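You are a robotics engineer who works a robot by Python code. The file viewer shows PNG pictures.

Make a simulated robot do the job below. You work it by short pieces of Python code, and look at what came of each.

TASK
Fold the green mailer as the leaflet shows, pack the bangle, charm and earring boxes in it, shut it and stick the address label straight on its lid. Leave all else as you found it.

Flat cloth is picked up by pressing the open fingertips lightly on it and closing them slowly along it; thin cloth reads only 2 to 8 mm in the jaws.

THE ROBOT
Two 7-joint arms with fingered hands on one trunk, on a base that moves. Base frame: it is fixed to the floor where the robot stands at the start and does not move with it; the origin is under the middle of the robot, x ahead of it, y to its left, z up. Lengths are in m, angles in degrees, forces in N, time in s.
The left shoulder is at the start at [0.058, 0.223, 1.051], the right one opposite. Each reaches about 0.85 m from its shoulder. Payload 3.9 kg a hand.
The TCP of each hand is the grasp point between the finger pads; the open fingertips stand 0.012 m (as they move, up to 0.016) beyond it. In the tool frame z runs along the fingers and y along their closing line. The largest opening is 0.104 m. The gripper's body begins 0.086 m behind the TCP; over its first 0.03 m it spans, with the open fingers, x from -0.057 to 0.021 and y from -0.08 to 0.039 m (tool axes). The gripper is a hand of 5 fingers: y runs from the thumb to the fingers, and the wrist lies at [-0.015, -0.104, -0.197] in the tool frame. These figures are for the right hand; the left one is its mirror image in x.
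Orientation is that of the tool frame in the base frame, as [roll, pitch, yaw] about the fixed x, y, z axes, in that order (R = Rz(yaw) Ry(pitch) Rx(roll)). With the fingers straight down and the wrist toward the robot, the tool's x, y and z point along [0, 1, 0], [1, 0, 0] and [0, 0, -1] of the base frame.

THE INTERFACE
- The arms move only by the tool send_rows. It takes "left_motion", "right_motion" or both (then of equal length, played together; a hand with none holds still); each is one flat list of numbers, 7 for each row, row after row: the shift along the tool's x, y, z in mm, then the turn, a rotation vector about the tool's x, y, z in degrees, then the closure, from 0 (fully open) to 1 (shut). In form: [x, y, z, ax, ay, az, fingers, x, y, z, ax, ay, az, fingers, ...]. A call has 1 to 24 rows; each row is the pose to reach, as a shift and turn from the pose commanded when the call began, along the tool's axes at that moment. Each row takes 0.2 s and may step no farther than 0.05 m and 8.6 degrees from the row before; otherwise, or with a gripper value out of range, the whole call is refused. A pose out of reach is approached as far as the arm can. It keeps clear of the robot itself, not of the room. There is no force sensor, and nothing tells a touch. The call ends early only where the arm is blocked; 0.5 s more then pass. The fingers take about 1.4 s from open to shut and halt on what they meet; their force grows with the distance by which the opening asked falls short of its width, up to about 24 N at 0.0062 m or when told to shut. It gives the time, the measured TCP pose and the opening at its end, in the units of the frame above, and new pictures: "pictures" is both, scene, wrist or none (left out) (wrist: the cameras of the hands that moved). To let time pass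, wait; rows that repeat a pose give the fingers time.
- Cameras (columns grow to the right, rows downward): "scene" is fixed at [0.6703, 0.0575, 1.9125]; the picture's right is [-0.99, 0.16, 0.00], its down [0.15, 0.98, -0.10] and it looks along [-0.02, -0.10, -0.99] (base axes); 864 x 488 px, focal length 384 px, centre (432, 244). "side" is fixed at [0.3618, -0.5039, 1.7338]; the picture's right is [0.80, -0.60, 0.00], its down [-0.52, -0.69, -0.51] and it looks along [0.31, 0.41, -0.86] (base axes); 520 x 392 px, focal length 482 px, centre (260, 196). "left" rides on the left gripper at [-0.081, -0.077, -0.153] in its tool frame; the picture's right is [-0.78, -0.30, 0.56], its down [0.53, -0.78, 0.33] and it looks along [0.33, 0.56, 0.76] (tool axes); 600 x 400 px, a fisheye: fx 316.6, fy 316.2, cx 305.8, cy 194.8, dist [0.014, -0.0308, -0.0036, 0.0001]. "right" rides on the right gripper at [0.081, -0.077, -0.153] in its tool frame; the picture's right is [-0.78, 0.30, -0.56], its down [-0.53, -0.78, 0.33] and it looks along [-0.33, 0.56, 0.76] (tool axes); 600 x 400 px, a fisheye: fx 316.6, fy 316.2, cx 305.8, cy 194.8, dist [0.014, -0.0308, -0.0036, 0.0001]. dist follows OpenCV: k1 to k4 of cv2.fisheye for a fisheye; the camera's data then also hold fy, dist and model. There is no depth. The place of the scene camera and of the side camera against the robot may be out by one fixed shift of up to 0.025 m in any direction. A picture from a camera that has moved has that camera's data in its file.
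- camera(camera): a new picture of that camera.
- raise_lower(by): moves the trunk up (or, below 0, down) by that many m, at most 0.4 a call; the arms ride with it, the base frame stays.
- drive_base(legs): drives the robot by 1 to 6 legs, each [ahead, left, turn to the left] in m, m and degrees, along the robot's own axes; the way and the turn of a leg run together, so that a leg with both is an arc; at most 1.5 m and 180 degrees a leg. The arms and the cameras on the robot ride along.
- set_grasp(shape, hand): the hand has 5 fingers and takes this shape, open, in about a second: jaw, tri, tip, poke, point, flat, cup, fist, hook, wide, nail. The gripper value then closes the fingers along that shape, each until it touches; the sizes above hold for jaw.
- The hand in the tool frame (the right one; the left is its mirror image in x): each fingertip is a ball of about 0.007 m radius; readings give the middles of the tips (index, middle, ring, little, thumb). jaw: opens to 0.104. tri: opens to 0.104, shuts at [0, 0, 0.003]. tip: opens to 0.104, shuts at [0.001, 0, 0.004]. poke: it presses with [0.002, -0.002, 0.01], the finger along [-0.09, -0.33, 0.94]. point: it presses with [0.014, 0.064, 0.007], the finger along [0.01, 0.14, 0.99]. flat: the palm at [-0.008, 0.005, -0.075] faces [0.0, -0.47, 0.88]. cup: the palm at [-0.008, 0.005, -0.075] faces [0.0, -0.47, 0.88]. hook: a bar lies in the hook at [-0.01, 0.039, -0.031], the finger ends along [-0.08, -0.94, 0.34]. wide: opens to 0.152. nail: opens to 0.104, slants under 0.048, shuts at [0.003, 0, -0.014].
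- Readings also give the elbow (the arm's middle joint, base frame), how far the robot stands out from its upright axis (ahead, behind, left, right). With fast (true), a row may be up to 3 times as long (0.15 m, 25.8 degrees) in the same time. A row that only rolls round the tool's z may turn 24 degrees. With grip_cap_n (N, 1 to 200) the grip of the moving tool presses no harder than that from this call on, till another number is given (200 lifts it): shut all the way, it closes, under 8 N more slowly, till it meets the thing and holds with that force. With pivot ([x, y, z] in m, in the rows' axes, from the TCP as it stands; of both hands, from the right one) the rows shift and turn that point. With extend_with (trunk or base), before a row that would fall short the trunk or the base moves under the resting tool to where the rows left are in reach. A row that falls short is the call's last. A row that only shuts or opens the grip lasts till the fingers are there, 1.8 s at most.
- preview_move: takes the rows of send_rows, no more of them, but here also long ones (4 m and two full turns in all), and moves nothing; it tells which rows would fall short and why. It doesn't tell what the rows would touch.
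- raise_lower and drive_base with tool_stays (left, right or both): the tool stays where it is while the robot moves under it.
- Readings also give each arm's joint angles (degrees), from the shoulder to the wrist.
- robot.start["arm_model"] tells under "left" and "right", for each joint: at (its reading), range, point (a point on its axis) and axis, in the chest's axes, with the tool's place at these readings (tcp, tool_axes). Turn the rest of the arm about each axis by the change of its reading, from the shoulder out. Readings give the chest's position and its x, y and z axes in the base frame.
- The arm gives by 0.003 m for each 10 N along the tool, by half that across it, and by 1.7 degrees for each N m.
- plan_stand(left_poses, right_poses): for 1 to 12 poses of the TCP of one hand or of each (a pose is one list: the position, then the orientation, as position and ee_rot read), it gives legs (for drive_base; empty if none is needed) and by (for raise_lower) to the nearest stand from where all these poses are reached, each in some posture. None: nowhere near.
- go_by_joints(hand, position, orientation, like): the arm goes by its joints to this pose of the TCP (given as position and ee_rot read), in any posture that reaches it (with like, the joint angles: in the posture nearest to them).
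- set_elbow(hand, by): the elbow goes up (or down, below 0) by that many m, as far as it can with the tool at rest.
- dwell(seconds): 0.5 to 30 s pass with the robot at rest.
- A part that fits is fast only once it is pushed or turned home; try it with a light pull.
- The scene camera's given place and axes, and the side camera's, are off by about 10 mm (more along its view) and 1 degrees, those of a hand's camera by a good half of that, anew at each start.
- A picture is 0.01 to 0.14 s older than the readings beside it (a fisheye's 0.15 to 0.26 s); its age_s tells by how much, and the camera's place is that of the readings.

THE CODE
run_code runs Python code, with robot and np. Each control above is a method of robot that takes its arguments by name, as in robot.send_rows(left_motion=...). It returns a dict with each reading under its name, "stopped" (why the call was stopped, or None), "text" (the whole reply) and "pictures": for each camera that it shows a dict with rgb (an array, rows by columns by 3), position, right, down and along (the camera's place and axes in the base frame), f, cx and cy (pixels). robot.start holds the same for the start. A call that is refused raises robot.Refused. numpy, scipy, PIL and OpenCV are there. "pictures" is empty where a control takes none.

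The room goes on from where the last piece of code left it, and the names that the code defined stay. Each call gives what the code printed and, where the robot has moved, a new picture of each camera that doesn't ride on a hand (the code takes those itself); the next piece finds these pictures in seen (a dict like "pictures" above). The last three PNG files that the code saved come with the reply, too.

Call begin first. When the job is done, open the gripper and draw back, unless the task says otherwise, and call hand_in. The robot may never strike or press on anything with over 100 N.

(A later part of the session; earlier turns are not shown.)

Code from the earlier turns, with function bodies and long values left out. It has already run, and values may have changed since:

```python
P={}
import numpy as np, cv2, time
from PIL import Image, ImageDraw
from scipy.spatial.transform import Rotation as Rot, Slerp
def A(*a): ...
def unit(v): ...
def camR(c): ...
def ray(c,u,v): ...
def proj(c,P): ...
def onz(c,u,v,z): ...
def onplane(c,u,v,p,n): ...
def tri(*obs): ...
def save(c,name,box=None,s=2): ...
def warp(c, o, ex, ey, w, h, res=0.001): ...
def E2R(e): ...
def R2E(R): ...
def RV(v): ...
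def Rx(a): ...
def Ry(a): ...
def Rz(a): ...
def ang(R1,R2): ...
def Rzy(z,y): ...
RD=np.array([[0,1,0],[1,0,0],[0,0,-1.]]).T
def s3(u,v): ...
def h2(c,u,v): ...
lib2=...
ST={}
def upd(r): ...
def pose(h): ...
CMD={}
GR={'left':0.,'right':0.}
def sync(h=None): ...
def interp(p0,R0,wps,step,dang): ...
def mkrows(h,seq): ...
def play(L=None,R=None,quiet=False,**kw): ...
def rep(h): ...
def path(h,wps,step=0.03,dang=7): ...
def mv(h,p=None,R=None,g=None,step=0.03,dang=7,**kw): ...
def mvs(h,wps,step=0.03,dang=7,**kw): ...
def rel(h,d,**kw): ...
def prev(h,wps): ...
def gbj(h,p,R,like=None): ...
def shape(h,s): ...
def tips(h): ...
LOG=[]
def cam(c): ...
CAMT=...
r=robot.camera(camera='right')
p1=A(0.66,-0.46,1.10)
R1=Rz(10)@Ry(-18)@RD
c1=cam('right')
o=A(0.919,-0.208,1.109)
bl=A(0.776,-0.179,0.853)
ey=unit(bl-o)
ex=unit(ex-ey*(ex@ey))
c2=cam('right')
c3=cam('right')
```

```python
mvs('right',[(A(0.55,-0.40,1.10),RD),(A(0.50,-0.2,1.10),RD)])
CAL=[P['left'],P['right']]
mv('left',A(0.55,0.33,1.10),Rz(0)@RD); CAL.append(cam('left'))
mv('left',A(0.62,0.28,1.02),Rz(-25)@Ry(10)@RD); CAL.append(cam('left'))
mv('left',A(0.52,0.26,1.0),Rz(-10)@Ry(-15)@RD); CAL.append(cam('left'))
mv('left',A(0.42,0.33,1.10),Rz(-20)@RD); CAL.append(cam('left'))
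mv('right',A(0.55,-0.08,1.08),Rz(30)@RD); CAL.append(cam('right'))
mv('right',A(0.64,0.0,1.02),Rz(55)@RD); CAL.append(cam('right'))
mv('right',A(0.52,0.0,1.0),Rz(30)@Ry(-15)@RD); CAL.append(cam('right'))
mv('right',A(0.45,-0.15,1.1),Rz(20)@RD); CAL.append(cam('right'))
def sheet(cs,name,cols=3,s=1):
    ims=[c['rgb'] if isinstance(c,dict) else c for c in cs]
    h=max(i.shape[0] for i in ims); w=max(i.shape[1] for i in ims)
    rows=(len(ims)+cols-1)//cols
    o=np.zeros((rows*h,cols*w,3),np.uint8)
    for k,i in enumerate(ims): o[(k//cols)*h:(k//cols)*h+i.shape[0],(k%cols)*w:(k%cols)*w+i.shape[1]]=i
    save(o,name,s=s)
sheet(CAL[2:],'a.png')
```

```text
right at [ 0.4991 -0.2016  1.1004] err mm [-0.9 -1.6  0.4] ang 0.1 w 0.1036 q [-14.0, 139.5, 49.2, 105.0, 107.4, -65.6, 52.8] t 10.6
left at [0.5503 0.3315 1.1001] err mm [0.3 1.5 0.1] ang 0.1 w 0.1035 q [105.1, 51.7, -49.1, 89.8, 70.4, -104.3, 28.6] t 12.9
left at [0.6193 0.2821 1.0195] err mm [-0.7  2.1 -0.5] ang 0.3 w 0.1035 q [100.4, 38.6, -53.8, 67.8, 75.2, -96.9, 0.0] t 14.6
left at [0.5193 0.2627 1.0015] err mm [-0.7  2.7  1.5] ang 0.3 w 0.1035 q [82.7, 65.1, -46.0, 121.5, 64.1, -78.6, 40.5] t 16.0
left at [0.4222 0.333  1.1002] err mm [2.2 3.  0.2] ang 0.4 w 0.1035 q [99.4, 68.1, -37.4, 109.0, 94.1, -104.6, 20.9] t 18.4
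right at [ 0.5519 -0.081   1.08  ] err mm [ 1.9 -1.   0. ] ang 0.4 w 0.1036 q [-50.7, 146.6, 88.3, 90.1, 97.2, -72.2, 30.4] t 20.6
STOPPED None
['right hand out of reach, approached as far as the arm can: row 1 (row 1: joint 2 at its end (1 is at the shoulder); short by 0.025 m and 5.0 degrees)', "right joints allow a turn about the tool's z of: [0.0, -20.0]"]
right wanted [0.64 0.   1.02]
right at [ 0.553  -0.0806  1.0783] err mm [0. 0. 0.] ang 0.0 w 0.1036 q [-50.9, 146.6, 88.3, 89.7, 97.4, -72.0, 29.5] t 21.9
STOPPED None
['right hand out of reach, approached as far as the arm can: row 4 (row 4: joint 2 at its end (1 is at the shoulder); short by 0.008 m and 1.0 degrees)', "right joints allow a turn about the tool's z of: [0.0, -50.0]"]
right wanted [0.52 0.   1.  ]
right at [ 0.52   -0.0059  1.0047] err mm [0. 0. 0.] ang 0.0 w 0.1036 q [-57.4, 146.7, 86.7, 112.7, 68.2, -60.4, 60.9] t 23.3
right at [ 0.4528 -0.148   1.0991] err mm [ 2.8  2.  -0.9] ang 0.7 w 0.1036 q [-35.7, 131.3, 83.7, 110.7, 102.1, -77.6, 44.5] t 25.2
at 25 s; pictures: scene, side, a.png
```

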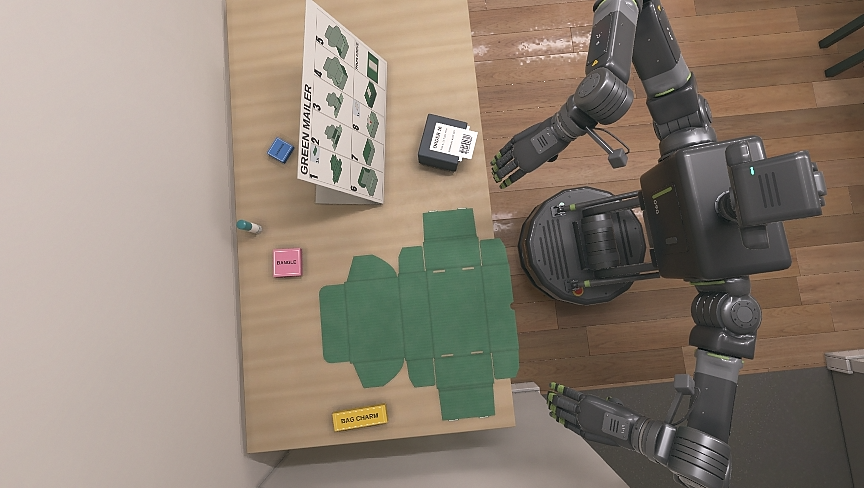

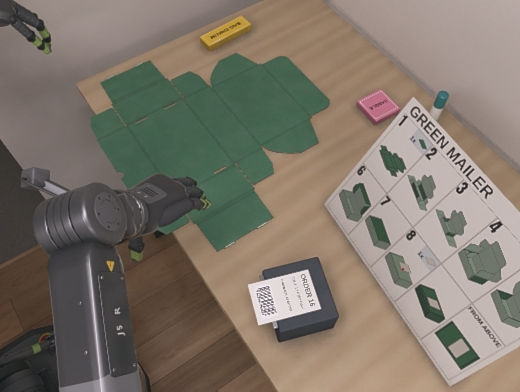

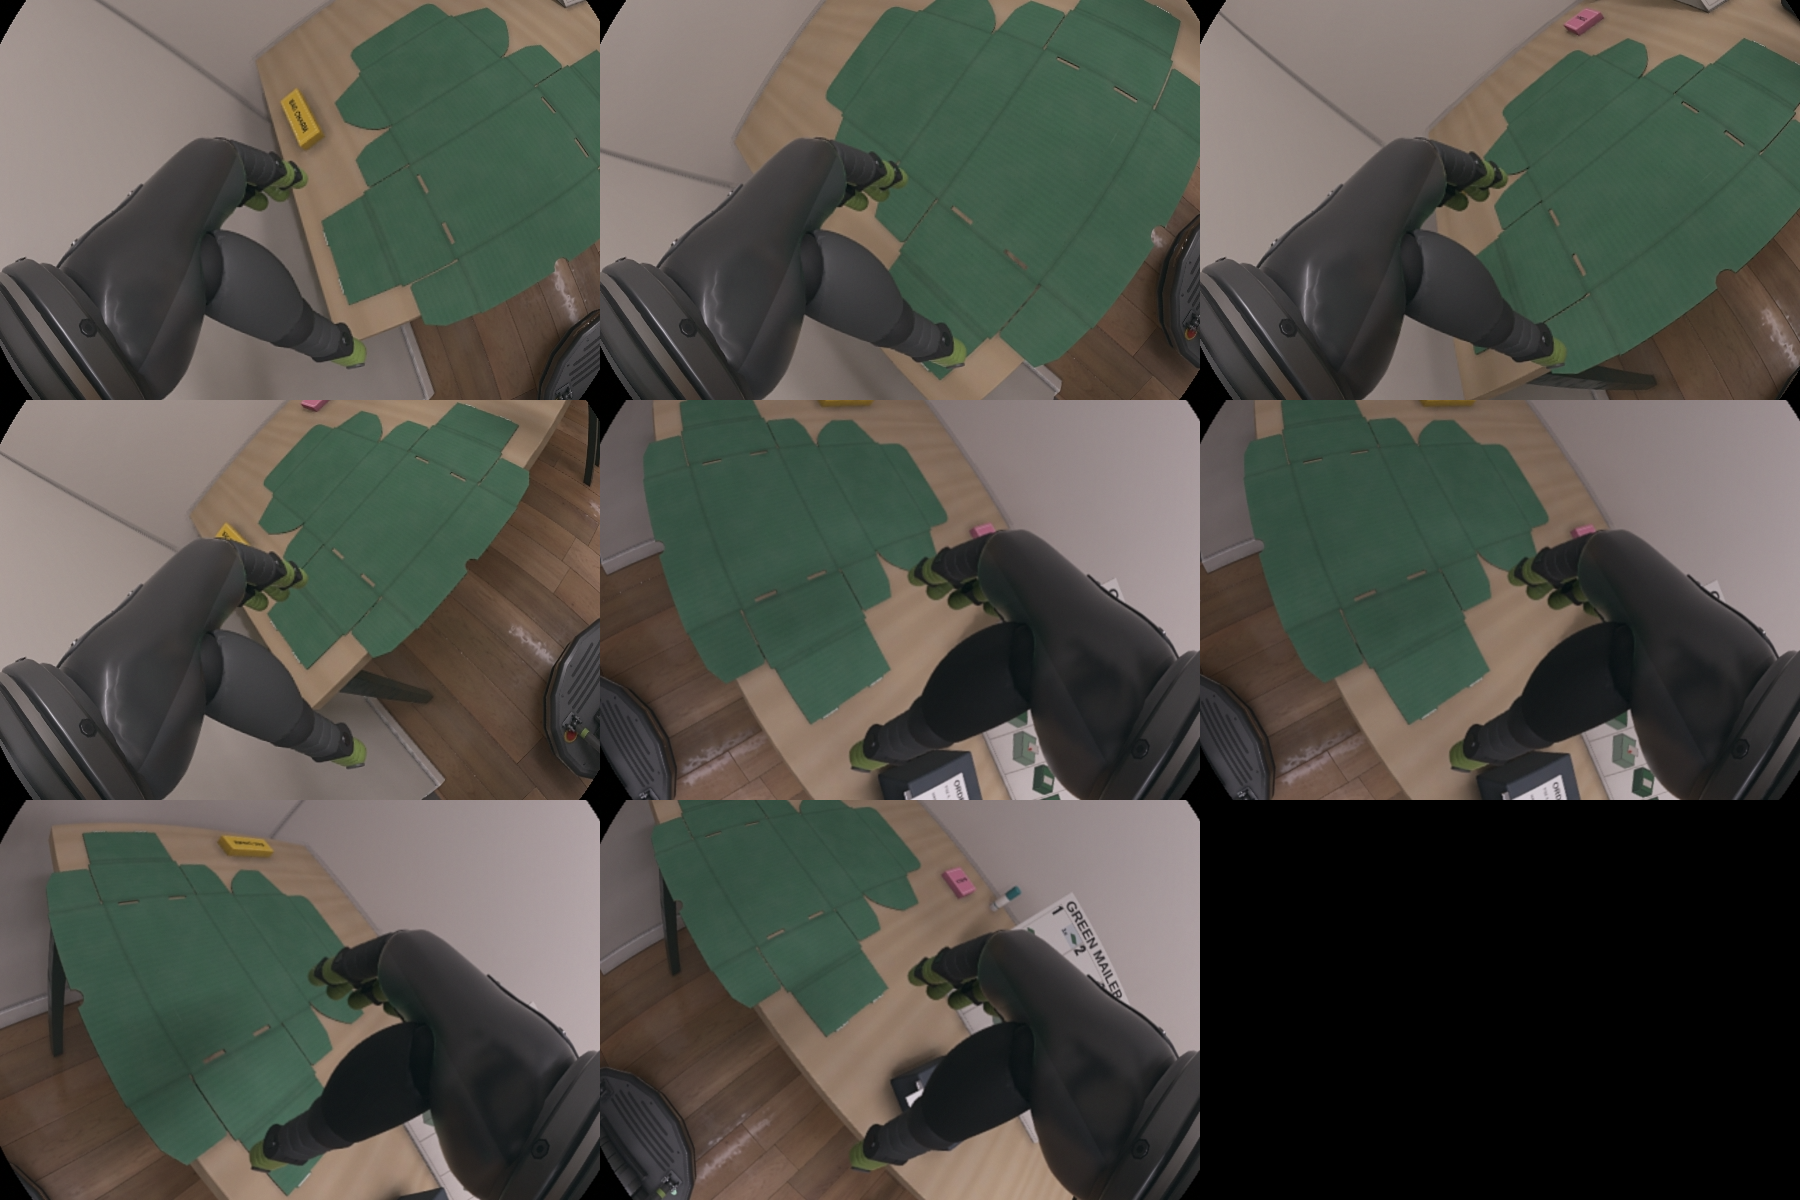

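```python
S0=seen['scene']; S0['name']='scene'; D0=P['side']; D0['name']='side'
def ortho(c,z,x0=1.05,y0=0.47,w=0.66,h=0.66,res=0.001):
    # up in picture = +x, left = +y
    return warp(c,A(x0,y0,z),A(0,-1,0),A(-1,0,0),w,h,res)
im=ortho(S0,0.853,res=0.0005)
def grid(im,x0,y0,res,d=0.05,col=(255,255,0)):
    I=Image.fromarray(im); dr=ImageDraw.Draw(I)
    H,W=im.shape[:2]
    for x in np.arange(np.ceil((x0-H*res)/d)*d,x0,d):
        v=(x0-x)/res; dr.text((2,v-5),'%.2f'%x,fill=col)
        for y in np.arange(np.ceil((y0-W*res)/d)*d,y0,d):
            u=(y0-y)/res; dr.line([u-3,v,u+3,v],fill=col); dr.line([u,v-3,u,v+3],fill=col)
    for y in np.arange(np.ceil((y0-W*res)/d)*d,y0,d):
        u=(y0-y)/res; dr.text((u-10,2),'%.2f'%y,fill=col)
    return np.array(I)
Image.fromarray(grid(im,1.05,0.47,0.0005)).save('a.png')
```

```text
at 25 s; pictures: a.png
```

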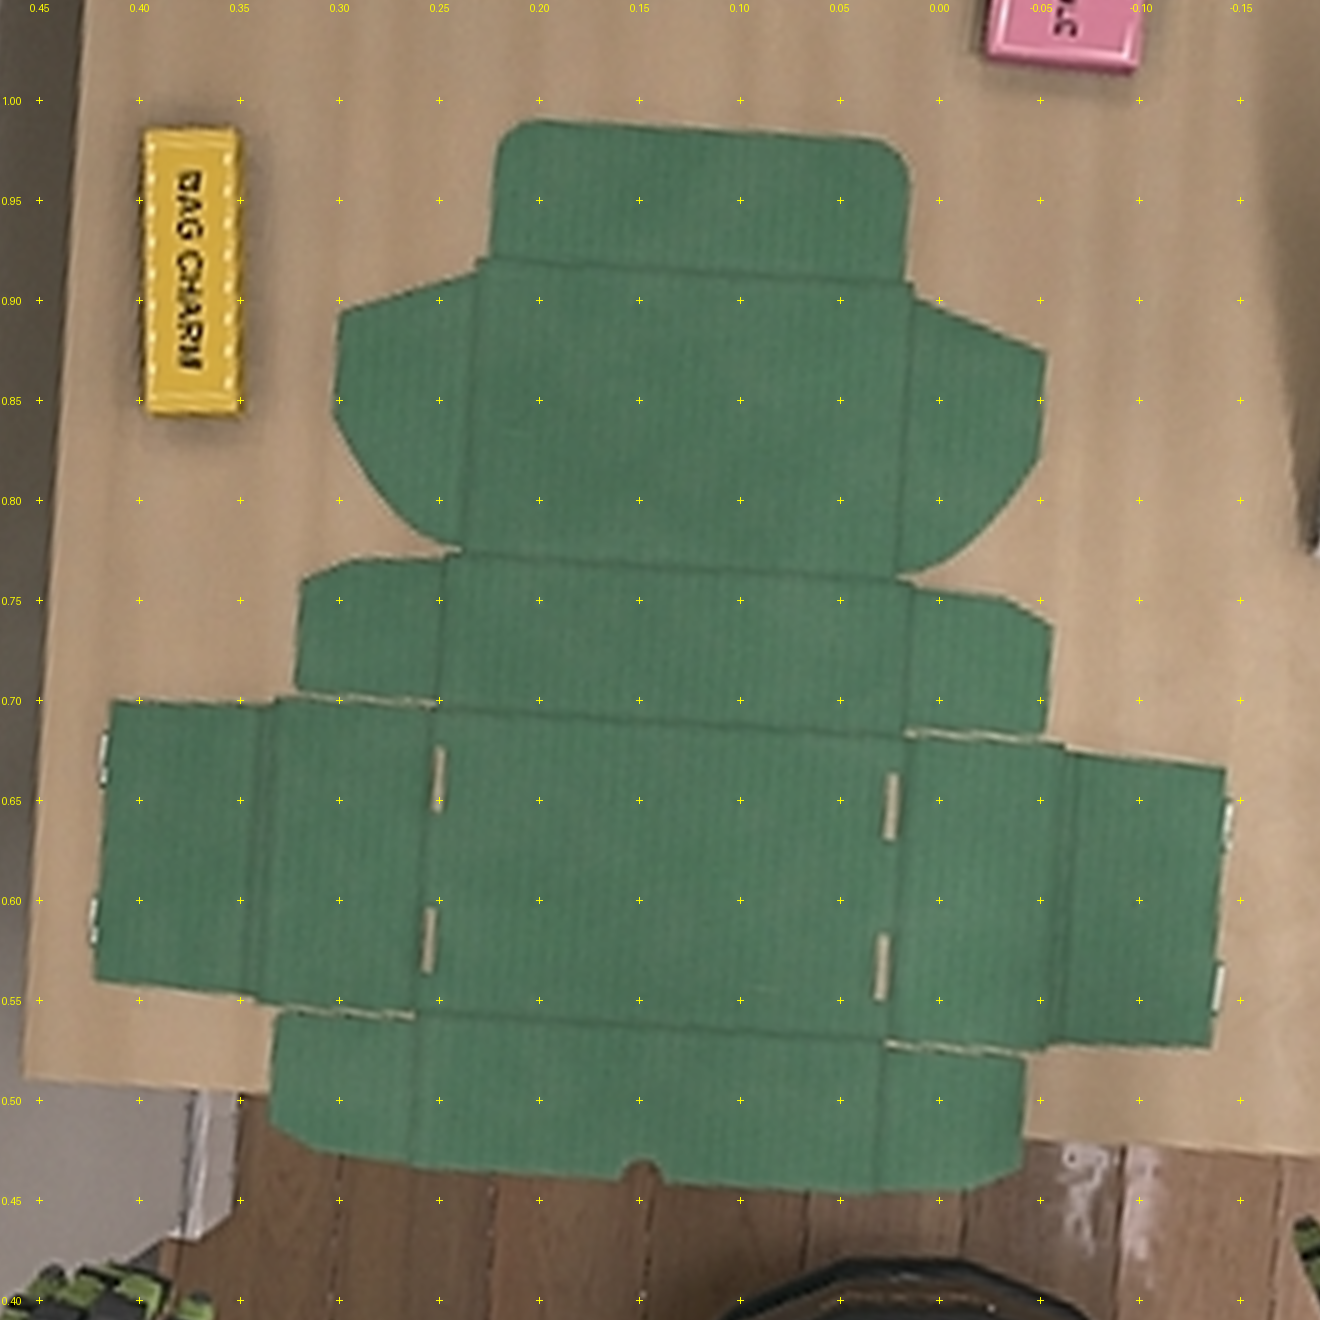

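```python
from scipy.optimize import least_squares
fp=[(439,779),(429,940),(892,806),(882,967),(111,700),(95,979),(1226,768),(1211,1047),(341,312),(1047,352),(505,128),(900,148),(455,550),(900,578),(642,1165),(305,575),(1048,620),(275,1128),(1015,1172),(480,262),(912,288),(290,697),(1045,740),(275,1008),(1028,1052)]
F=np.array([[1.05-v*0.0005,0.47-u*0.0005,0.853] for u,v in fp])
def green(im):
    f=im.astype(np.float32)+1
    g=(f[...,1]-f[...,0])/(f[...,1]+f[...,0])
    return g
CORR={'scene':np.zeros(6),'side':np.zeros(6),'left':np.zeros(6),'right':np.zeros(6)}
def fix(c,corr=None):
    corr=CORR[c['name']] if corr is None else corr
    d=dict(c)
    if 'raw' not in d: d['raw']=(A(c['position']),camR(c))
    p,R=d['raw']
    U,_,Vt=np.linalg.svd(R); R=U@Vt
    d['position']=p+R@corr[:3]; R2=R@Rot.from_rotvec(corr[3:]).as_matrix()
    d['right'],d['down'],d['along']=R2.T
    return d
def patch(c,p,r,res=0.0005):
    return warp(c,A(p)+A(r,r,0),A(0,-1,0),A(-1,0,0),2*r+1e-9,2*r+1e-9,res)
def gm(im):
    f=im.astype(np.float32)
    return cv2.GaussianBlur(f[...,1]-f[...,0]*1.0,(0,0),2)
views=[S0,D0]+CAL
F0=F.copy(); T=[gm(patch(S0,f,0.016)) for f in F0]
def match(sr):
    obs=[]
    for vi,v in enumerate(views):
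        c=fix(v)
        for fi,f in enumerate(F):
            uv=proj(c,f); H,W=c['rgb'].shape[:2]
            if not(12<uv[0]<W-12 and 12<uv[1]<H-12): continue
            im=gm(patch(c,f,0.016+sr))
            m=cv2.matchTemplate(im,T[fi],cv2.TM_CCOEFF_NORMED)
            _,mx,_,(a,b)=cv2.minMaxLoc(m)
            if mx<0.88 or a==0 or b==0 or a==m.shape[1]-1 or b==m.shape[0]-1: continue
            q=f+A(sr-b*0.0005,sr-a*0.0005,0)
            obs.append((vi,fi,proj(c,q)))
    return obs
names=['scene','side','left','right']
def solve(obs):
    global F
    n=len(F)
    def res(x):
        C={k:x[6*i:6*i+6] for i,k in enumerate(names)}
        Fx=np.c_[x[25:25+2*n].reshape(n,2),np.full(n,x[24])]
        pv=x[25+2*n:].reshape(-1,6)
        cs=[fix(v,C[v['name']]+pv[i]) for i,v in enumerate(views)]
        r=[]
        for vi,c in enumerate(cs):
            ii=[o for o in obs if o[0]==vi]
            if ii: r.append(((proj(c,Fx[[o[1] for o in ii]])-np.array([o[2] for o in ii]))/0.6).ravel())
        for k in names:
            s=0.012 if k in('scene','side') else 0.005
            r.append(C[k][:3]/s); r.append(C[k][3:]/(0.017 if s>0.01 else 0.009))
        r.append((pv/A(.0006,.0006,.0006,.0015,.0015,.0015)).ravel())
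        return np.concatenate(r)
    x0=np.r_[np.concatenate([CORR[k] for k in names]),F[0,2],F[:,:2].ravel(),np.zeros(6*len(views))]
    s=least_squares(res,x0,loss='soft_l1',x_scale=0.001)
    x=s.x
    for i,k in enumerate(names): CORR[k]=x[6*i:6*i+6].copy()
    F=np.c_[x[25:25+2*n].reshape(n,2),np.full(n,x[24])]
    cov=np.linalg.inv(s.jac.T@s.jac)
    print(len(obs),'rms',np.sqrt(np.mean(s.fun[:2*len(obs)]**2))*.6,'z',x[24],'sd',np.sqrt(np.diag(cov))[24:27])
for sr in(0.016,0.006,0.004):
    obs=match(sr); solve(obs)
print(CORR); print([sum(o[0]==i for o in obs) for i in range(len(views))])
print(F)
```

```text
229 rms 0.5920648717281576 z 0.8408895605236681 sd [0.0024 0.0016 0.0019]
227 rms 0.1892709726809138 z 0.841953006788971 sd [0.0026 0.0017 0.0018]
226 rms 0.18597502709489938 z 0.8418324854134224 sd [0.0026 0.0017 0.0019]
{'scene': array([-0.0072,  0.0039,  0.0025, -0.0064, -0.0082, -0.0066]), 'side': array([ 0.0017, -0.0077, -0.0119, -0.0012,  0.0082,  0.0033]), 'left': array([-0.0033, -0.0023,  0.0025, -0.0052, -0.0006,  0.0002]), 'right': array([ 0.0018,  0.0043,  0.0078,  0.009 ,  0.0128, -0.0037])}
[25, 25, 19, 8, 19, 16, 10, 21, 22, 22, 21, 18]
[[ 0.6758  0.2602  0.8418]
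 [ 0.5942  0.2644  0.8418]
 [ 0.6637  0.0318  0.8418]
 [ 0.5828  0.0363  0.8418]
 [ 0.7146  0.4259  0.8418]
 [ 0.5732  0.4329  0.8418]
 [ 0.6845 -0.1364  0.8418]
 [ 0.5434 -0.1297  0.8418]
 [ 0.9118  0.3114  0.8418]
 [ 0.8931 -0.0449  0.8418]
 [ 1.0051  0.2294  0.8418]
 [ 0.9958  0.0303  0.8418]
 [ 0.7915  0.2536  0.8418]
 [ 0.7789  0.0279  0.8418]
 [ 0.4825  0.1562  0.8418]
 [ 0.7785  0.3289  0.8418]
 [ 0.7584 -0.0462  0.8418]
 [ 0.4991  0.3414  0.8418]
 [ 0.48   -0.0314  0.8418]
 [ 0.9367  0.2417  0.8418]
 [ 0.9252  0.0237  0.8418]
 [ 0.7167  0.3356  0.8418]
 [ 0.6977 -0.0452  0.8418]
 [ 0.5597  0.342   0.8418]
 [ 0.5402 -0.0379  0.8418]]
at 25 s; pictures: none, as the robot has not moved
```

```python
Z0=0.842
_cam=cam
def cam(c): 
    x=fix(_cam(c)); LOG[-1]=x; return x
CAL=[fix(c) for c in CAL]; S0=fix(S0); D0=fix(D0)
# wall corner: skirting end
print('skirting floor corner',onz(CAL[5],443,784-400,0.0), onz(S0,220+958/3,1185/3,0.0), onz(S0,220+940/3,1148/3,0.08))
# wall vertical edge in scene picture: two px
for u,v in[(541,392),(628,487),(580,435)]:
    o_,d_=ray(S0,u,v); print([ (o_+d_*(z-o_[2])/d_[2]).round(3) for z in(0.0,0.3,0.6,0.9)])
print('table corners',onz(S0,514,427,Z0),onz(S0,247,453,Z0),onz(S0,468,0,Z0),onz(S0,227,0,Z0))
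AM=robot.start['arm_model']
def chest():
    return A(ST['chest position']),np.array(ST['chest axes']).T
def fk(h,q,ch=None,allp=False):
    m=AM[h]; cp,cR=ch or chest()
    R=np.eye(3); t=np.zeros(3); pts=[]; axs=[]
    for i in range(7):
        p=A(m['point'][i]); a=unit(m['axis'][i])
        pts.append(cp+cR@(R@p+t)); axs.append(cR@R@a)
        Ri=Rot.from_rotvec(a*np.radians(q[i]-m['at'][i])).as_matrix()
        t=t+R@(p-Ri@p); R=R@Ri
    p=cp+cR@(R@A(m['tcp'])+t); Rt=cR@R@np.array(m['tool_axes']).T
    return (p,Rt,np.array(pts),np.array(axs)) if allp else (p,Rt)
for h in('left','right'):
    p,Rt,pts,axs=fk(h,ST[h+'_joint angles'],allp=True); print(p-pose(h)[0],ang(Rt,pose(h)[1])); print(pts, ST[h+'_elbow']); print((pts-p)@Rt)
print(ST['chest position'],ST['stands out'])
```

```text
skirting floor corner [0.2663 0.6227 0.    ] [0.2629 0.6694 0.    ] [0.298  0.5857 0.08  ]
[array([0.253, 0.657, 0.   ]), array([0.319, 0.563, 0.3  ]), array([0.386, 0.469, 0.6  ]), array([0.453, 0.376, 0.9  ])]
[array([-0.074,  1.141,  0.   ]), array([0.044, 0.971, 0.3  ]), array([0.162, 0.801, 0.6  ]), array([0.28 , 0.631, 0.9  ])]
[array([0.104, 0.878, 0.   ]), array([0.195, 0.75 , 0.3  ]), array([0.285, 0.621, 0.6  ]), array([0.375, 0.493, 0.9  ])]
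table corners [0.5269 0.4721 0.842 ] [1.2395 0.4346 0.842 ] [ 0.4568 -0.7496  0.842 ] [ 1.1679 -0.8601  0.842 ]
[-0.0008  0.0023 -0.0003] 0.11387105623392021
[[0.0577 0.1553 1.0477]
 [0.0578 0.2248 1.0475]
 [0.0939 0.3162 1.0484]
 [0.1896 0.5247 1.0664]
 [0.2407 0.4909 1.1439]
 [0.327  0.3847 1.2975]
 [0.3581 0.3729 1.2537]] [0.1915, 0.5215, 1.066]
[[-0.2913 -0.2797  0.0537]
 [-0.226  -0.3035  0.0533]
 [-0.1278 -0.3009  0.0518]
 [ 0.1008 -0.2826  0.0325]
 [ 0.0861 -0.2226 -0.0446]
 [ 0.0151 -0.1044 -0.1973]
 [ 0.015  -0.0713 -0.1534]]
[-0.0014  0.0022  0.0012] 0.1835600063726791
[[ 0.0577 -0.1518  1.0481]
 [ 0.0578 -0.2213  1.0483]
 [ 0.104  -0.2951  1.0939]
 [ 0.224  -0.454   1.2093]
 [ 0.2761 -0.3783  1.2455]
 [ 0.359  -0.1975  1.2974]
 [ 0.39   -0.1856  1.2535]] [0.2248, -0.456, 1.2095]
[[ 0.1317 -0.371   0.0527]
 [ 0.0666 -0.3952  0.0522]
 [-0.0184 -0.3777  0.0061]
 [-0.2087 -0.3207 -0.1104]
 [-0.1557 -0.2454 -0.1463]
 [-0.015  -0.1044 -0.1973]
 [-0.015  -0.0713 -0.1533]]
[0.0201, 0.0009, 1.054] [0.532, 0.424, 0.6, 0.523]
at 25 s; pictures: none, as the robot has not moved
```

```python
lib3=r'''
def ik(h,p,R,q0,ch=None,it=60,cen=0.0):
    rg=np.array(AM[h]['range']); q=A(q0).copy()
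    for k in range(it):
        pp,RR,pts,axs=fk(h,q,ch,True)
        e=np.r_[A(p)-pp,0.25*Rot.from_matrix(R@RR.T).as_rotvec()]
        if np.linalg.norm(e)<2e-4: break
        J=np.r_[np.cross(axs,pp-pts).T,0.25*axs.T]
        fr=np.ones(7)
        for _ in range(2):
            Jf=J*fr; dq=np.degrees(Jf.T@np.linalg.solve(Jf@Jf.T+4e-4*np.eye(6),e))
            bad=((q>=rg[:,1]-1e-6)&(dq>0))|((q<=rg[:,0]+1e-6)&(dq<0))
            if not bad.any(): break
            fr[bad]=0
        m=np.abs(dq).max()
        if m>20: dq*=20/m
        q=np.clip(q+dq,rg[:,0],rg[:,1])
    return q,np.linalg.norm(e)
def margin(h,q):
    rg=np.array(AM[h]['range']); return np.minimum(q-rg[:,0],rg[:,1]-q)
def iks(h,p,R,n=25,ch=None,show=True):
    rg=np.array(AM[h]['range']); rs=np.random.RandomState(0); out=[]
    for i in range(n):
        q,e=ik(h,p,R,rg[:,0]+(0.15+0.7*rs.rand(7))*(rg[:,1]-rg[:,0]),ch)
        if e<1e-3:
            pts=fk(h,q,ch,True)[2]; out.append((margin(h,q).min(),q,pts[3],pts[5]))
    out.sort(key=lambda t:-t[0])
    if show:
        for m,q,el,w in out[:show if show>1 else 8]: print(round(m),q.round(0),'elbow',el.round(2),'wrist',w.round(2))
    return out
'''
open('lib3.py','w').write(lib3); exec(lib3)
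for h,p,R in[('left',A(0.63,0.2,0.87),RD),('left',A(0.63,0.2,0.87),Rz(-45)@RD),('right',A(0.63,0.1,0.87),Rz(20)@RD),('right',A(0.63,0.05,0.87),Rz(70)@RD)]:
    print(h,p); iks(h,p,R,40,show=12)
```

```text
left [0.63 0.2  0.87]
41 [ 113.   41. -106.   92. -112.   60. -121.] elbow [0.31 0.43 1.1 ] wrist [0.53 0.21 1.07]
41 [ 113.   41. -106.   92. -111.   60. -121.] elbow [0.31 0.43 1.1 ] wrist [0.53 0.21 1.07]
40 [ 92.  41. -76.  92.  57. -75.  50.] elbow [0.31 0.43 1.02] wrist [0.53 0.22 1.07]
30 [ 79.  37. -56.  92.  47. -85.  43.] elbow [0.32 0.41 0.96] wrist [0.53 0.22 1.07]
29 [  77.   35.  -52.   92. -135.   86. -139.] elbow [0.32 0.4  0.95] wrist [0.53 0.21 1.07]
27 [ 74.  34. -48.  92.  42. -88.  39.] elbow [0.32 0.39 0.94] wrist [0.53 0.22 1.07]
26 [ 74.  33. -47.  92.  42. -89.  39.] elbow [0.32 0.39 0.94] wrist [0.53 0.22 1.07]
25 [ 73.  32. -45.  92.  41. -90.  37.] elbow [0.32 0.39 0.93] wrist [0.53 0.22 1.07]
24 [ 72.  32. -43.  92.  39. -91.  36.] elbow [0.32 0.38 0.93] wrist [0.53 0.22 1.07]
22 [ 69.  28. -37.  92.  35. -93.  33.] elbow [0.32 0.37 0.91] wrist [0.53 0.22 1.07]
21 [ 68.  27. -35.  92.  34. -94.  32.] elbow [0.32 0.36 0.9 ] wrist [0.53 0.22 1.07]
17 [ 64.  22. -27.  92.  27. -98.  26.] elbow [0.32 0.34 0.88] wrist [0.53 0.22 1.07]
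left [0.63 0.2  0.87]
40 [ 79.  38. -51.  79.  76. -75. -14.] elbow [0.31 0.41 0.96] wrist [0.57 0.28 1.07]
36 [ 75.  35. -43.  79.  72. -79. -15.] elbow [0.31 0.4  0.95] wrist [0.57 0.28 1.07]
34 [ 116.   42. -113.   79.  114.  -45.  -17.] elbow [0.3  0.43 1.11] wrist [0.57 0.28 1.07]
34 [ 74.  34. -41.  79.  70. -81. -15.] elbow [0.32 0.4  0.94] wrist [0.57 0.28 1.07]
32 [ 73.  33. -37.  79.  67. -83. -16.] elbow [0.32 0.39 0.93] wrist [0.57 0.28 1.07]
32 [ 72.  32. -36.  79.  67. -83. -16.] elbow [0.32 0.39 0.93] wrist [0.57 0.28 1.07]
25 [ 68.  26. -25.  79.  59. -90. -20.] elbow [0.32 0.36 0.91] wrist [0.57 0.28 1.07]
20 [ 66.  21. -17.  79.  51. -95. -23.] elbow [0.32 0.34 0.89] wrist [0.57 0.28 1.07]
14 [  64.   14.   -7.   79.   41. -101.  -29.] elbow [0.33 0.3  0.88] wrist [0.57 0.28 1.07]
9 [  72.   32.  -36.   79. -114.   84.  163.] elbow [0.32 0.39 0.93] wrist [0.57 0.28 1.07]
8 [  64.    3.    7.   79.   26. -107.  -39.] elbow [0.34 0.25 0.87] wrist [0.57 0.28 1.07]
7 [  65.    1.   10.   79.   22. -108.  -41.] elbow [0.34 0.23 0.88] wrist [0.57 0.28 1.07]
right [0.63 0.1  0.87]
25 [ 101.    2.  -89.   66. -116.   66. -131.] elbow [ 0.39 -0.21  1.06] wrist [0.54 0.05 1.07]
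25 [ 97.   2. -81.  66.  57. -70.  47.] elbow [ 0.39 -0.21  1.03] wrist [0.54 0.05 1.07]
24 [ 93.   1. -75.  66.  52. -73.  44.] elbow [ 0.38 -0.21  1.02] wrist [0.54 0.05 1.07]
22 [ 116.   -1. -113.   66.  -95.   51. -126.] elbow [ 0.37 -0.2   1.13] wrist [0.54 0.05 1.07]
22 [  87.   -1.  -65.   66. -136.   78. -140.] elbow [ 0.38 -0.2   0.99] wrist [0.54 0.05 1.07]
21 [ 86.  -2. -62.  66.  41. -80.  38.] elbow [ 0.38 -0.19  0.98] wrist [0.54 0.05 1.07]
21 [ 86.  -2. -62.  66.  41. -80.  38.] elbow [ 0.38 -0.19  0.98] wrist [0.54 0.05 1.07]
20 [ 85.  -3. -60.  66.  40. -80.  37.] elbow [ 0.38 -0.19  0.97] wrist [0.54 0.05 1.07]
19 [ 82.  -4. -55.  66.  35. -82.  35.] elbow [ 0.37 -0.18  0.96] wrist [0.54 0.05 1.07]
17 [ 80.  -6. -52.  66.  32. -84.  33.] elbow [ 0.37 -0.17  0.95] wrist [0.54 0.05 1.07]
16 [ 79.  -7. -49.  66.  29. -85.  31.] elbow [ 0.36 -0.17  0.95] wrist [0.54 0.05 1.07]
16 [ 79.  -7. -49.  66.  29. -85.  31.] elbow [ 0.36 -0.17  0.94] wrist [0.54 0.05 1.07]
right [0.63 0.05 0.87]
28 [ 87.   5. -56.  56.  77. -75. -28.] elbow [ 0.38 -0.23  0.98] wrist [ 0.61 -0.05  1.07]
27 [ 85.   4. -52.  56.  73. -77. -28.] elbow [ 0.38 -0.23  0.98] wrist [ 0.61 -0.05  1.07]
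25 [ 83.   2. -47.  56.  68. -80. -29.] elbow [ 0.38 -0.22  0.97] wrist [ 0.61 -0.05  1.07]
22 [ 80.  -1. -39.  56.  61. -83. -31.] elbow [ 0.37 -0.21  0.95] wrist [ 0.61 -0.05  1.07]
21 [ 79.  -2. -36.  56.  58. -85. -32.] elbow [ 0.37 -0.2   0.95] wrist [ 0.61 -0.05  1.07]
15 [ 76.  -8. -21.  56.  43. -91. -37.] elbow [ 0.36 -0.17  0.93] wrist [ 0.61 -0.05  1.07]
7 [ 74. -16.  -6.  56.  28. -96. -44.] elbow [ 0.35 -0.13  0.93] wrist [ 0.61 -0.05  1.07]
4 [ 74. -19.  -1.  56.  22. -97. -47.] elbow [ 0.35 -0.12  0.93] wrist [ 0.61 -0.05  1.07]
2 [ 124.   -2. -145.   56.   -0.   41.  122.] elbow [ 0.36 -0.2   1.17] wrist [ 0.61 -0.05  1.07]
2 [ 120.    2. -133.   56.  162.  -42.  -49.] elbow [ 0.37 -0.22  1.15] wrist [ 0.61 -0.05  1.07]
1 [ 74. -22.   6.  56.  15. -98. -50.] elbow [ 0.34 -0.1   0.93] wrist [ 0.61 -0.05  1.07]
1 [ 125.   -3. -146.   56.    3.   41.  121.] elbow [ 0.36 -0.19  1.17] wrist [ 0.61 -0.05  1.07]
at 25 s; pictures: none, as the robot has not moved
```

```python
mv('left',A(0.55,0.25,1.06),Rz(-15)@RD)
gbj('left',A(0.60,0.24,1.04),Rz(-15)@RD,like=[95,28,-60,80,60,-90,30])
gbj('right',A(0.52,-0.15,1.08),Rz(15)@RD,like=[95,28,-60,90,60,-95,30])
print(ST['left_elbow'],ST['right_elbow'])
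r=upd(robot.drive_base(legs=[[0.04,0.09,-3]])); print(r['text']); sync()
```

```text
left at [0.5506 0.2528 1.0619] err mm [0.6 2.8 1.9] ang 0.2 w 0.1035 q [99.9, 48.1, -49.4, 96.2, 74.7, -98.2, 26.2] t 27.1
left at [0.6    0.2389 1.0401] err mm [ 0.  -1.1  0.1] ang 0.5 w 0.1035 q [103.1, 44.9, -60.6, 87.0, 74.9, -88.3, 23.7] t 28.2
right at [ 0.5201 -0.1489  1.0794] err mm [ 0.1  1.1 -0.6] ang 0.1 w 0.1036 q [114.1, 41.0, -64.9, 101.4, 80.8, -95.3, 43.9] t 34.6
[0.3016, 0.4397, 1.0754] [0.3075, -0.4233, 1.1203]
clock: 36.2
left_position: [0.6577, 0.2949, 1.0386]
left_ee_rot: [-179.8, 0.0, 71.7]
left_width: 0.1035
left_shape: jaw
left_fingertips: [[-0.0061, 0.0587, 0.0034], [0.0107, 0.0588, 0.0047], [0.0277, 0.0602, 0.0002], [0.0431, 0.057, -0.0192], [-0.0007, -0.0585, 0.0016]]
left_joint angles: [105.1, 45.0, -61.8, 86.8, 75.6, -88.7, 23.8]
left_elbow: [0.3686, 0.5112, 1.0822]
right_position: [0.5564, -0.0901, 1.0804]
right_ee_rot: [-179.9, -0.1, 101.9]
right_width: 0.1036
right_shape: jaw
right_fingertips: [[0.0061, 0.0586, 0.0033], [-0.0107, 0.0594, 0.0037], [-0.0282, 0.0587, -0.0005], [-0.0433, 0.0572, -0.0189], [0.0002, -0.0587, 0.002]]
right_joint angles: [114.1, 41.0, -65.0, 101.4, 80.8, -95.3, 43.9]
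right_elbow: [0.3283, -0.3531, 1.1201]
trunk travel left (down, up): [-0.172, 0.22]
robot x, y, heading: [0.0407, 0.0879, -3.6]
stands out: [0.68, 0.424, 0.522, 0.499]
chest position: [0.0671, 0.0881, 1.0528]
chest axes: [[0.983, -0.0564, -0.1747], [0.0571, 0.9984, -0.0014], [0.1745, -0.0086, 0.9846]]
at 36 s; pictures: scene, side
```

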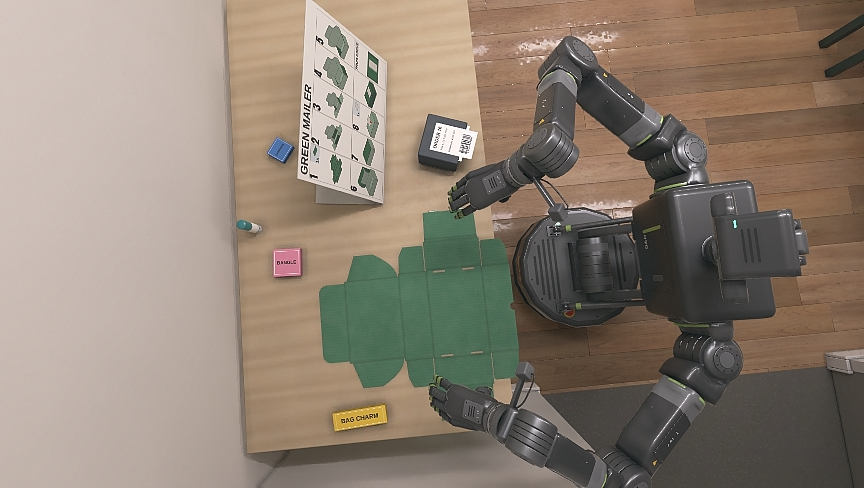

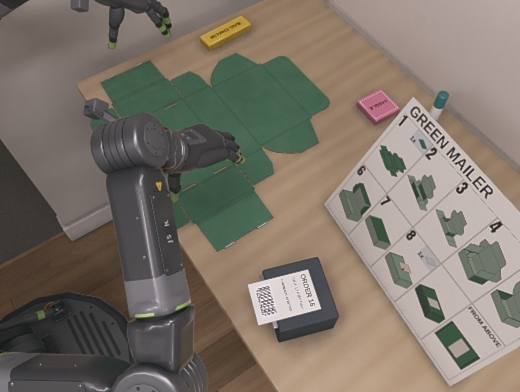

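```python
r=upd(robot.set_elbow(hand='left',by=-0.10)); print(ST['left_elbow'],ST['stands out'],ST['left_joint angles'],ST['left_position'])
mv('left',A(0.66,0.22,1.02),Rz(-25)@Ry(-15)@RD)
print(ST['left_elbow'],ST['stands out'])
mv('right',A(0.66,0.02,0.96),RD)
c=cam('left'); 
I=Image.fromarray(c['rgb']).resize((1200,800),Image.LANCZOS); dr=ImageDraw.Draw(I)
for p in list(F)+list(tips('right'))+list(tips('left')):
    u,v=(proj(c,p)+.5)*2-.5; dr.ellipse([u-3,v-3,u+3,v+3],outline=(255,0,0))
I.save('a.png')
```

```text
[0.4201, 0.4154, 0.982] [0.679, 0.424, 0.417, 0.501] [83.7, 23.1, -16.8, 87.0, 41.7, -114.5, 8.0] [0.6554, 0.294, 1.0399]
left at [0.657  0.2227 1.0203] err mm [-3.   2.7  0.3] ang 0.1 w 0.1035 q [74.8, 24.5, -21.0, 101.0, 44.5, -97.7, 13.9] t 39.7
[0.4014, 0.4212, 0.9398] [0.679, 0.424, 0.426, 0.501]
right at [0.6595 0.0192 0.9587] err mm [-0.5 -0.8 -1.3] ang 0.2 w 0.1036 q [105.3, 19.4, -77.3, 84.0, 61.1, -86.2, 59.0] t 42.0
at 42 s; pictures: scene, side, a.png
```

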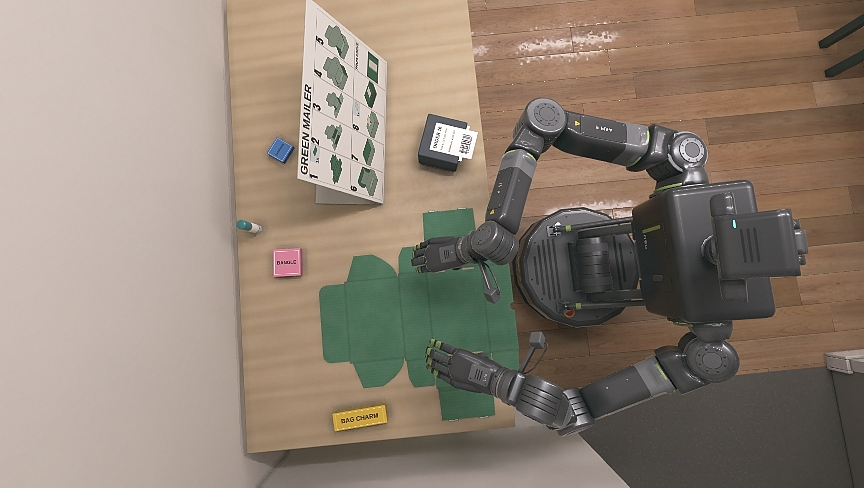

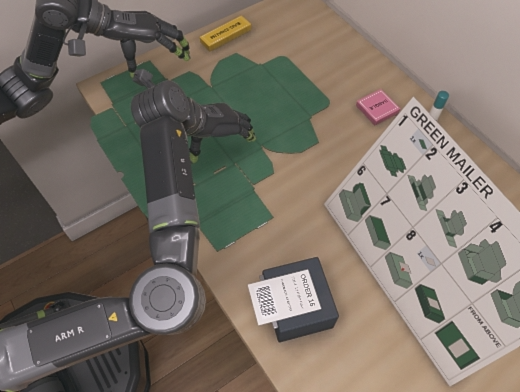

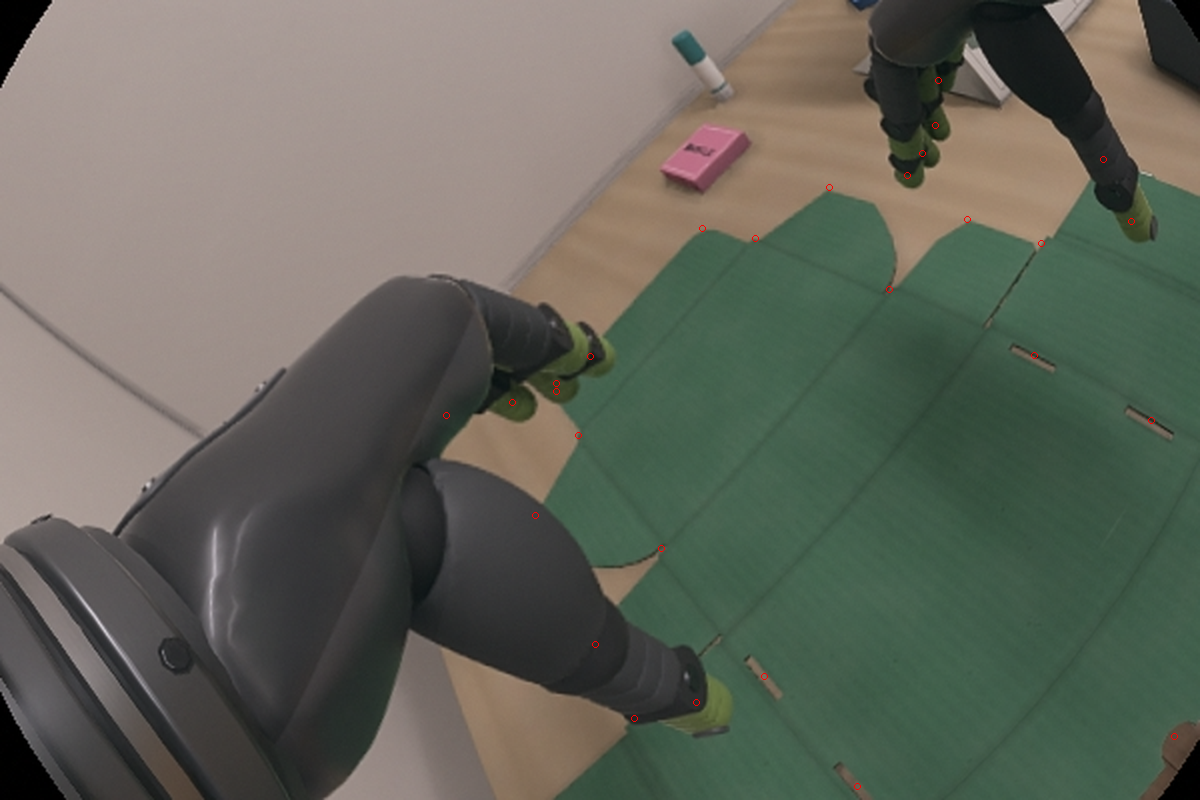

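```python
mv('right',A(0.64,-0.03,1.03),RD)
mv('left',A(0.70,0.18,1.02),Rz(-55)@Ry(-35)@RD)
print(ST['left_elbow'],ST['stands out'])
def prof(c,h='right'):
    p,R=pose(h)
    im=warp(c,p+R@A(0,0.12,-0.17),-R[:,1],R[:,2],0.24,0.2,0.0005)
    I=Image.fromarray(im); dr=ImageDraw.Draw(I)
    for y in np.arange(-0.1,0.121,0.02):
        for z in np.arange(-0.16,0.03,0.02):
            u=(0.12-y)/.0005; v=(z+0.17)/.0005; k=5 if abs(y)+abs(z)<1e-6 else 1
            dr.rectangle([u-k,v-k,u+k,v+k],outline=(255,255,0))
    return np.array(I)
ims=[]; TIPS={}
for s,gs in[('jaw',[0,1]),('nail',[0.55,1]),('tip',[1]),('poke',[0]),('point',[0]),('flat',[0]),('hook',[0]),('wide',[0]),('fist',[0]),('tri',[1])]:
    shape('right',s)
    for g in gs:
        if g: mv('right',g=g,quiet=True)
        TIPS[s,g]=A(ST['right_fingertips']); print(s,g,ST['right_width'],ST['right_fingertips'])
        ims.append(prof(cam('left')))
    if gs[-1]: mv('right',g=0,quiet=True)
sheet(ims,'a.png',cols=4)
```

```text
right at [ 0.6398 -0.03    1.0302] err mm [-0.2  0.   0.2] ang 0.1 w 0.1036 q [110.5, 25.5, -71.9, 86.2, 66.9, -92.2, 53.4] t 43.1
left at [0.6986 0.1791 1.0218] err mm [-1.4 -0.9  1.8] ang 0.2 w 0.1035 q [68.6, 20.6, -11.2, 86.3, 69.4, -75.6, -23.8] t 44.9
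[0.3926, 0.4017, 0.903] [0.716, 0.424, 0.401, 0.421]
jaw 0 0.1036 [[0.0061, 0.0586, 0.0033], [-0.0107, 0.0594, 0.0037], [-0.0282, 0.0587, -0.0005], [-0.0433, 0.0572, -0.0189], [0.0002, -0.0587, 0.002]]
jaw 1 0.0003 [[0.006, 0.0038, 0.0036], [-0.0108, 0.0023, 0.0029], [-0.0267, 0.0033, -0.0001], [-0.0428, 0.0058, -0.0123], [-0.0004, -0.0034, 0.0022]]
nail 0.55 0.0428 [[0.0019, 0.0283, -0.0139], [-0.0086, -0.0041, -0.0467], [-0.0246, -0.0074, -0.0563], [-0.036, -0.0076, -0.0609], [0.0012, -0.0294, -0.0142]]
nail 1 0.0001 [[0.0045, 0.0037, -0.0128], [-0.0086, -0.0041, -0.0467], [-0.0246, -0.0074, -0.0563], [-0.0366, -0.0082, -0.0616], [0.0014, -0.008, -0.0149]]
tip 1 0.0001 [[0.0023, 0.004, 0.0045], [-0.0086, -0.0041, -0.0467], [-0.0246, -0.0074, -0.0563], [-0.0368, -0.0077, -0.0618], [0.0001, -0.0076, 0.0029]]
poke 0 0.0 [[0.0003, 0.0057, 0.0053], [-0.0083, -0.003, -0.0449], [-0.0246, -0.0064, -0.0525], [-0.0366, -0.0082, -0.0579], [0.0099, -0.0002, -0.0378]]
point 0 0.0 [[0.0144, 0.0631, 0.0007], [-0.0101, -0.0081, -0.0518], [-0.0248, -0.0107, -0.0576], [-0.0369, -0.0119, -0.0609], [0.0179, 0.0328, -0.0267]]
flat 0 0.0 [[0.0115, 0.0916, -0.0192], [-0.0107, 0.1024, -0.0154], [-0.0319, 0.0876, -0.0158], [-0.0517, 0.0661, -0.0267], [0.0421, 0.0553, -0.048]]
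hook 0 0.0399 [[0.0088, 0.0341, -0.0162], [-0.0103, 0.039, -0.0089], [-0.0283, 0.0355, -0.0145], [-0.0469, 0.0263, -0.0275], [0.0479, 0.0505, -0.0433]]
wide 0 0.1277 [[0.0064, 0.0796, -0.013], [-0.0118, 0.0798, -0.0122], [-0.0272, 0.0767, -0.0137], [-0.0465, 0.0743, -0.0327], [0.0052, -0.0791, -0.01]]
fist 0 0.0 [[0.0051, -0.0059, -0.0535], [-0.0107, -0.0078, -0.0515], [-0.0251, -0.0105, -0.059], [-0.039, -0.0112, -0.0604], [0.0204, 0.0211, -0.0193]]
tri 1 0.0 [[0.0088, 0.0033, 0.0041], [-0.0089, 0.0034, 0.004], [-0.0248, -0.0065, -0.0549], [-0.0358, -0.0075, -0.0619], [0.0001, -0.0069, 0.0032]]
at 90 s; pictures: scene, side, a.png
```

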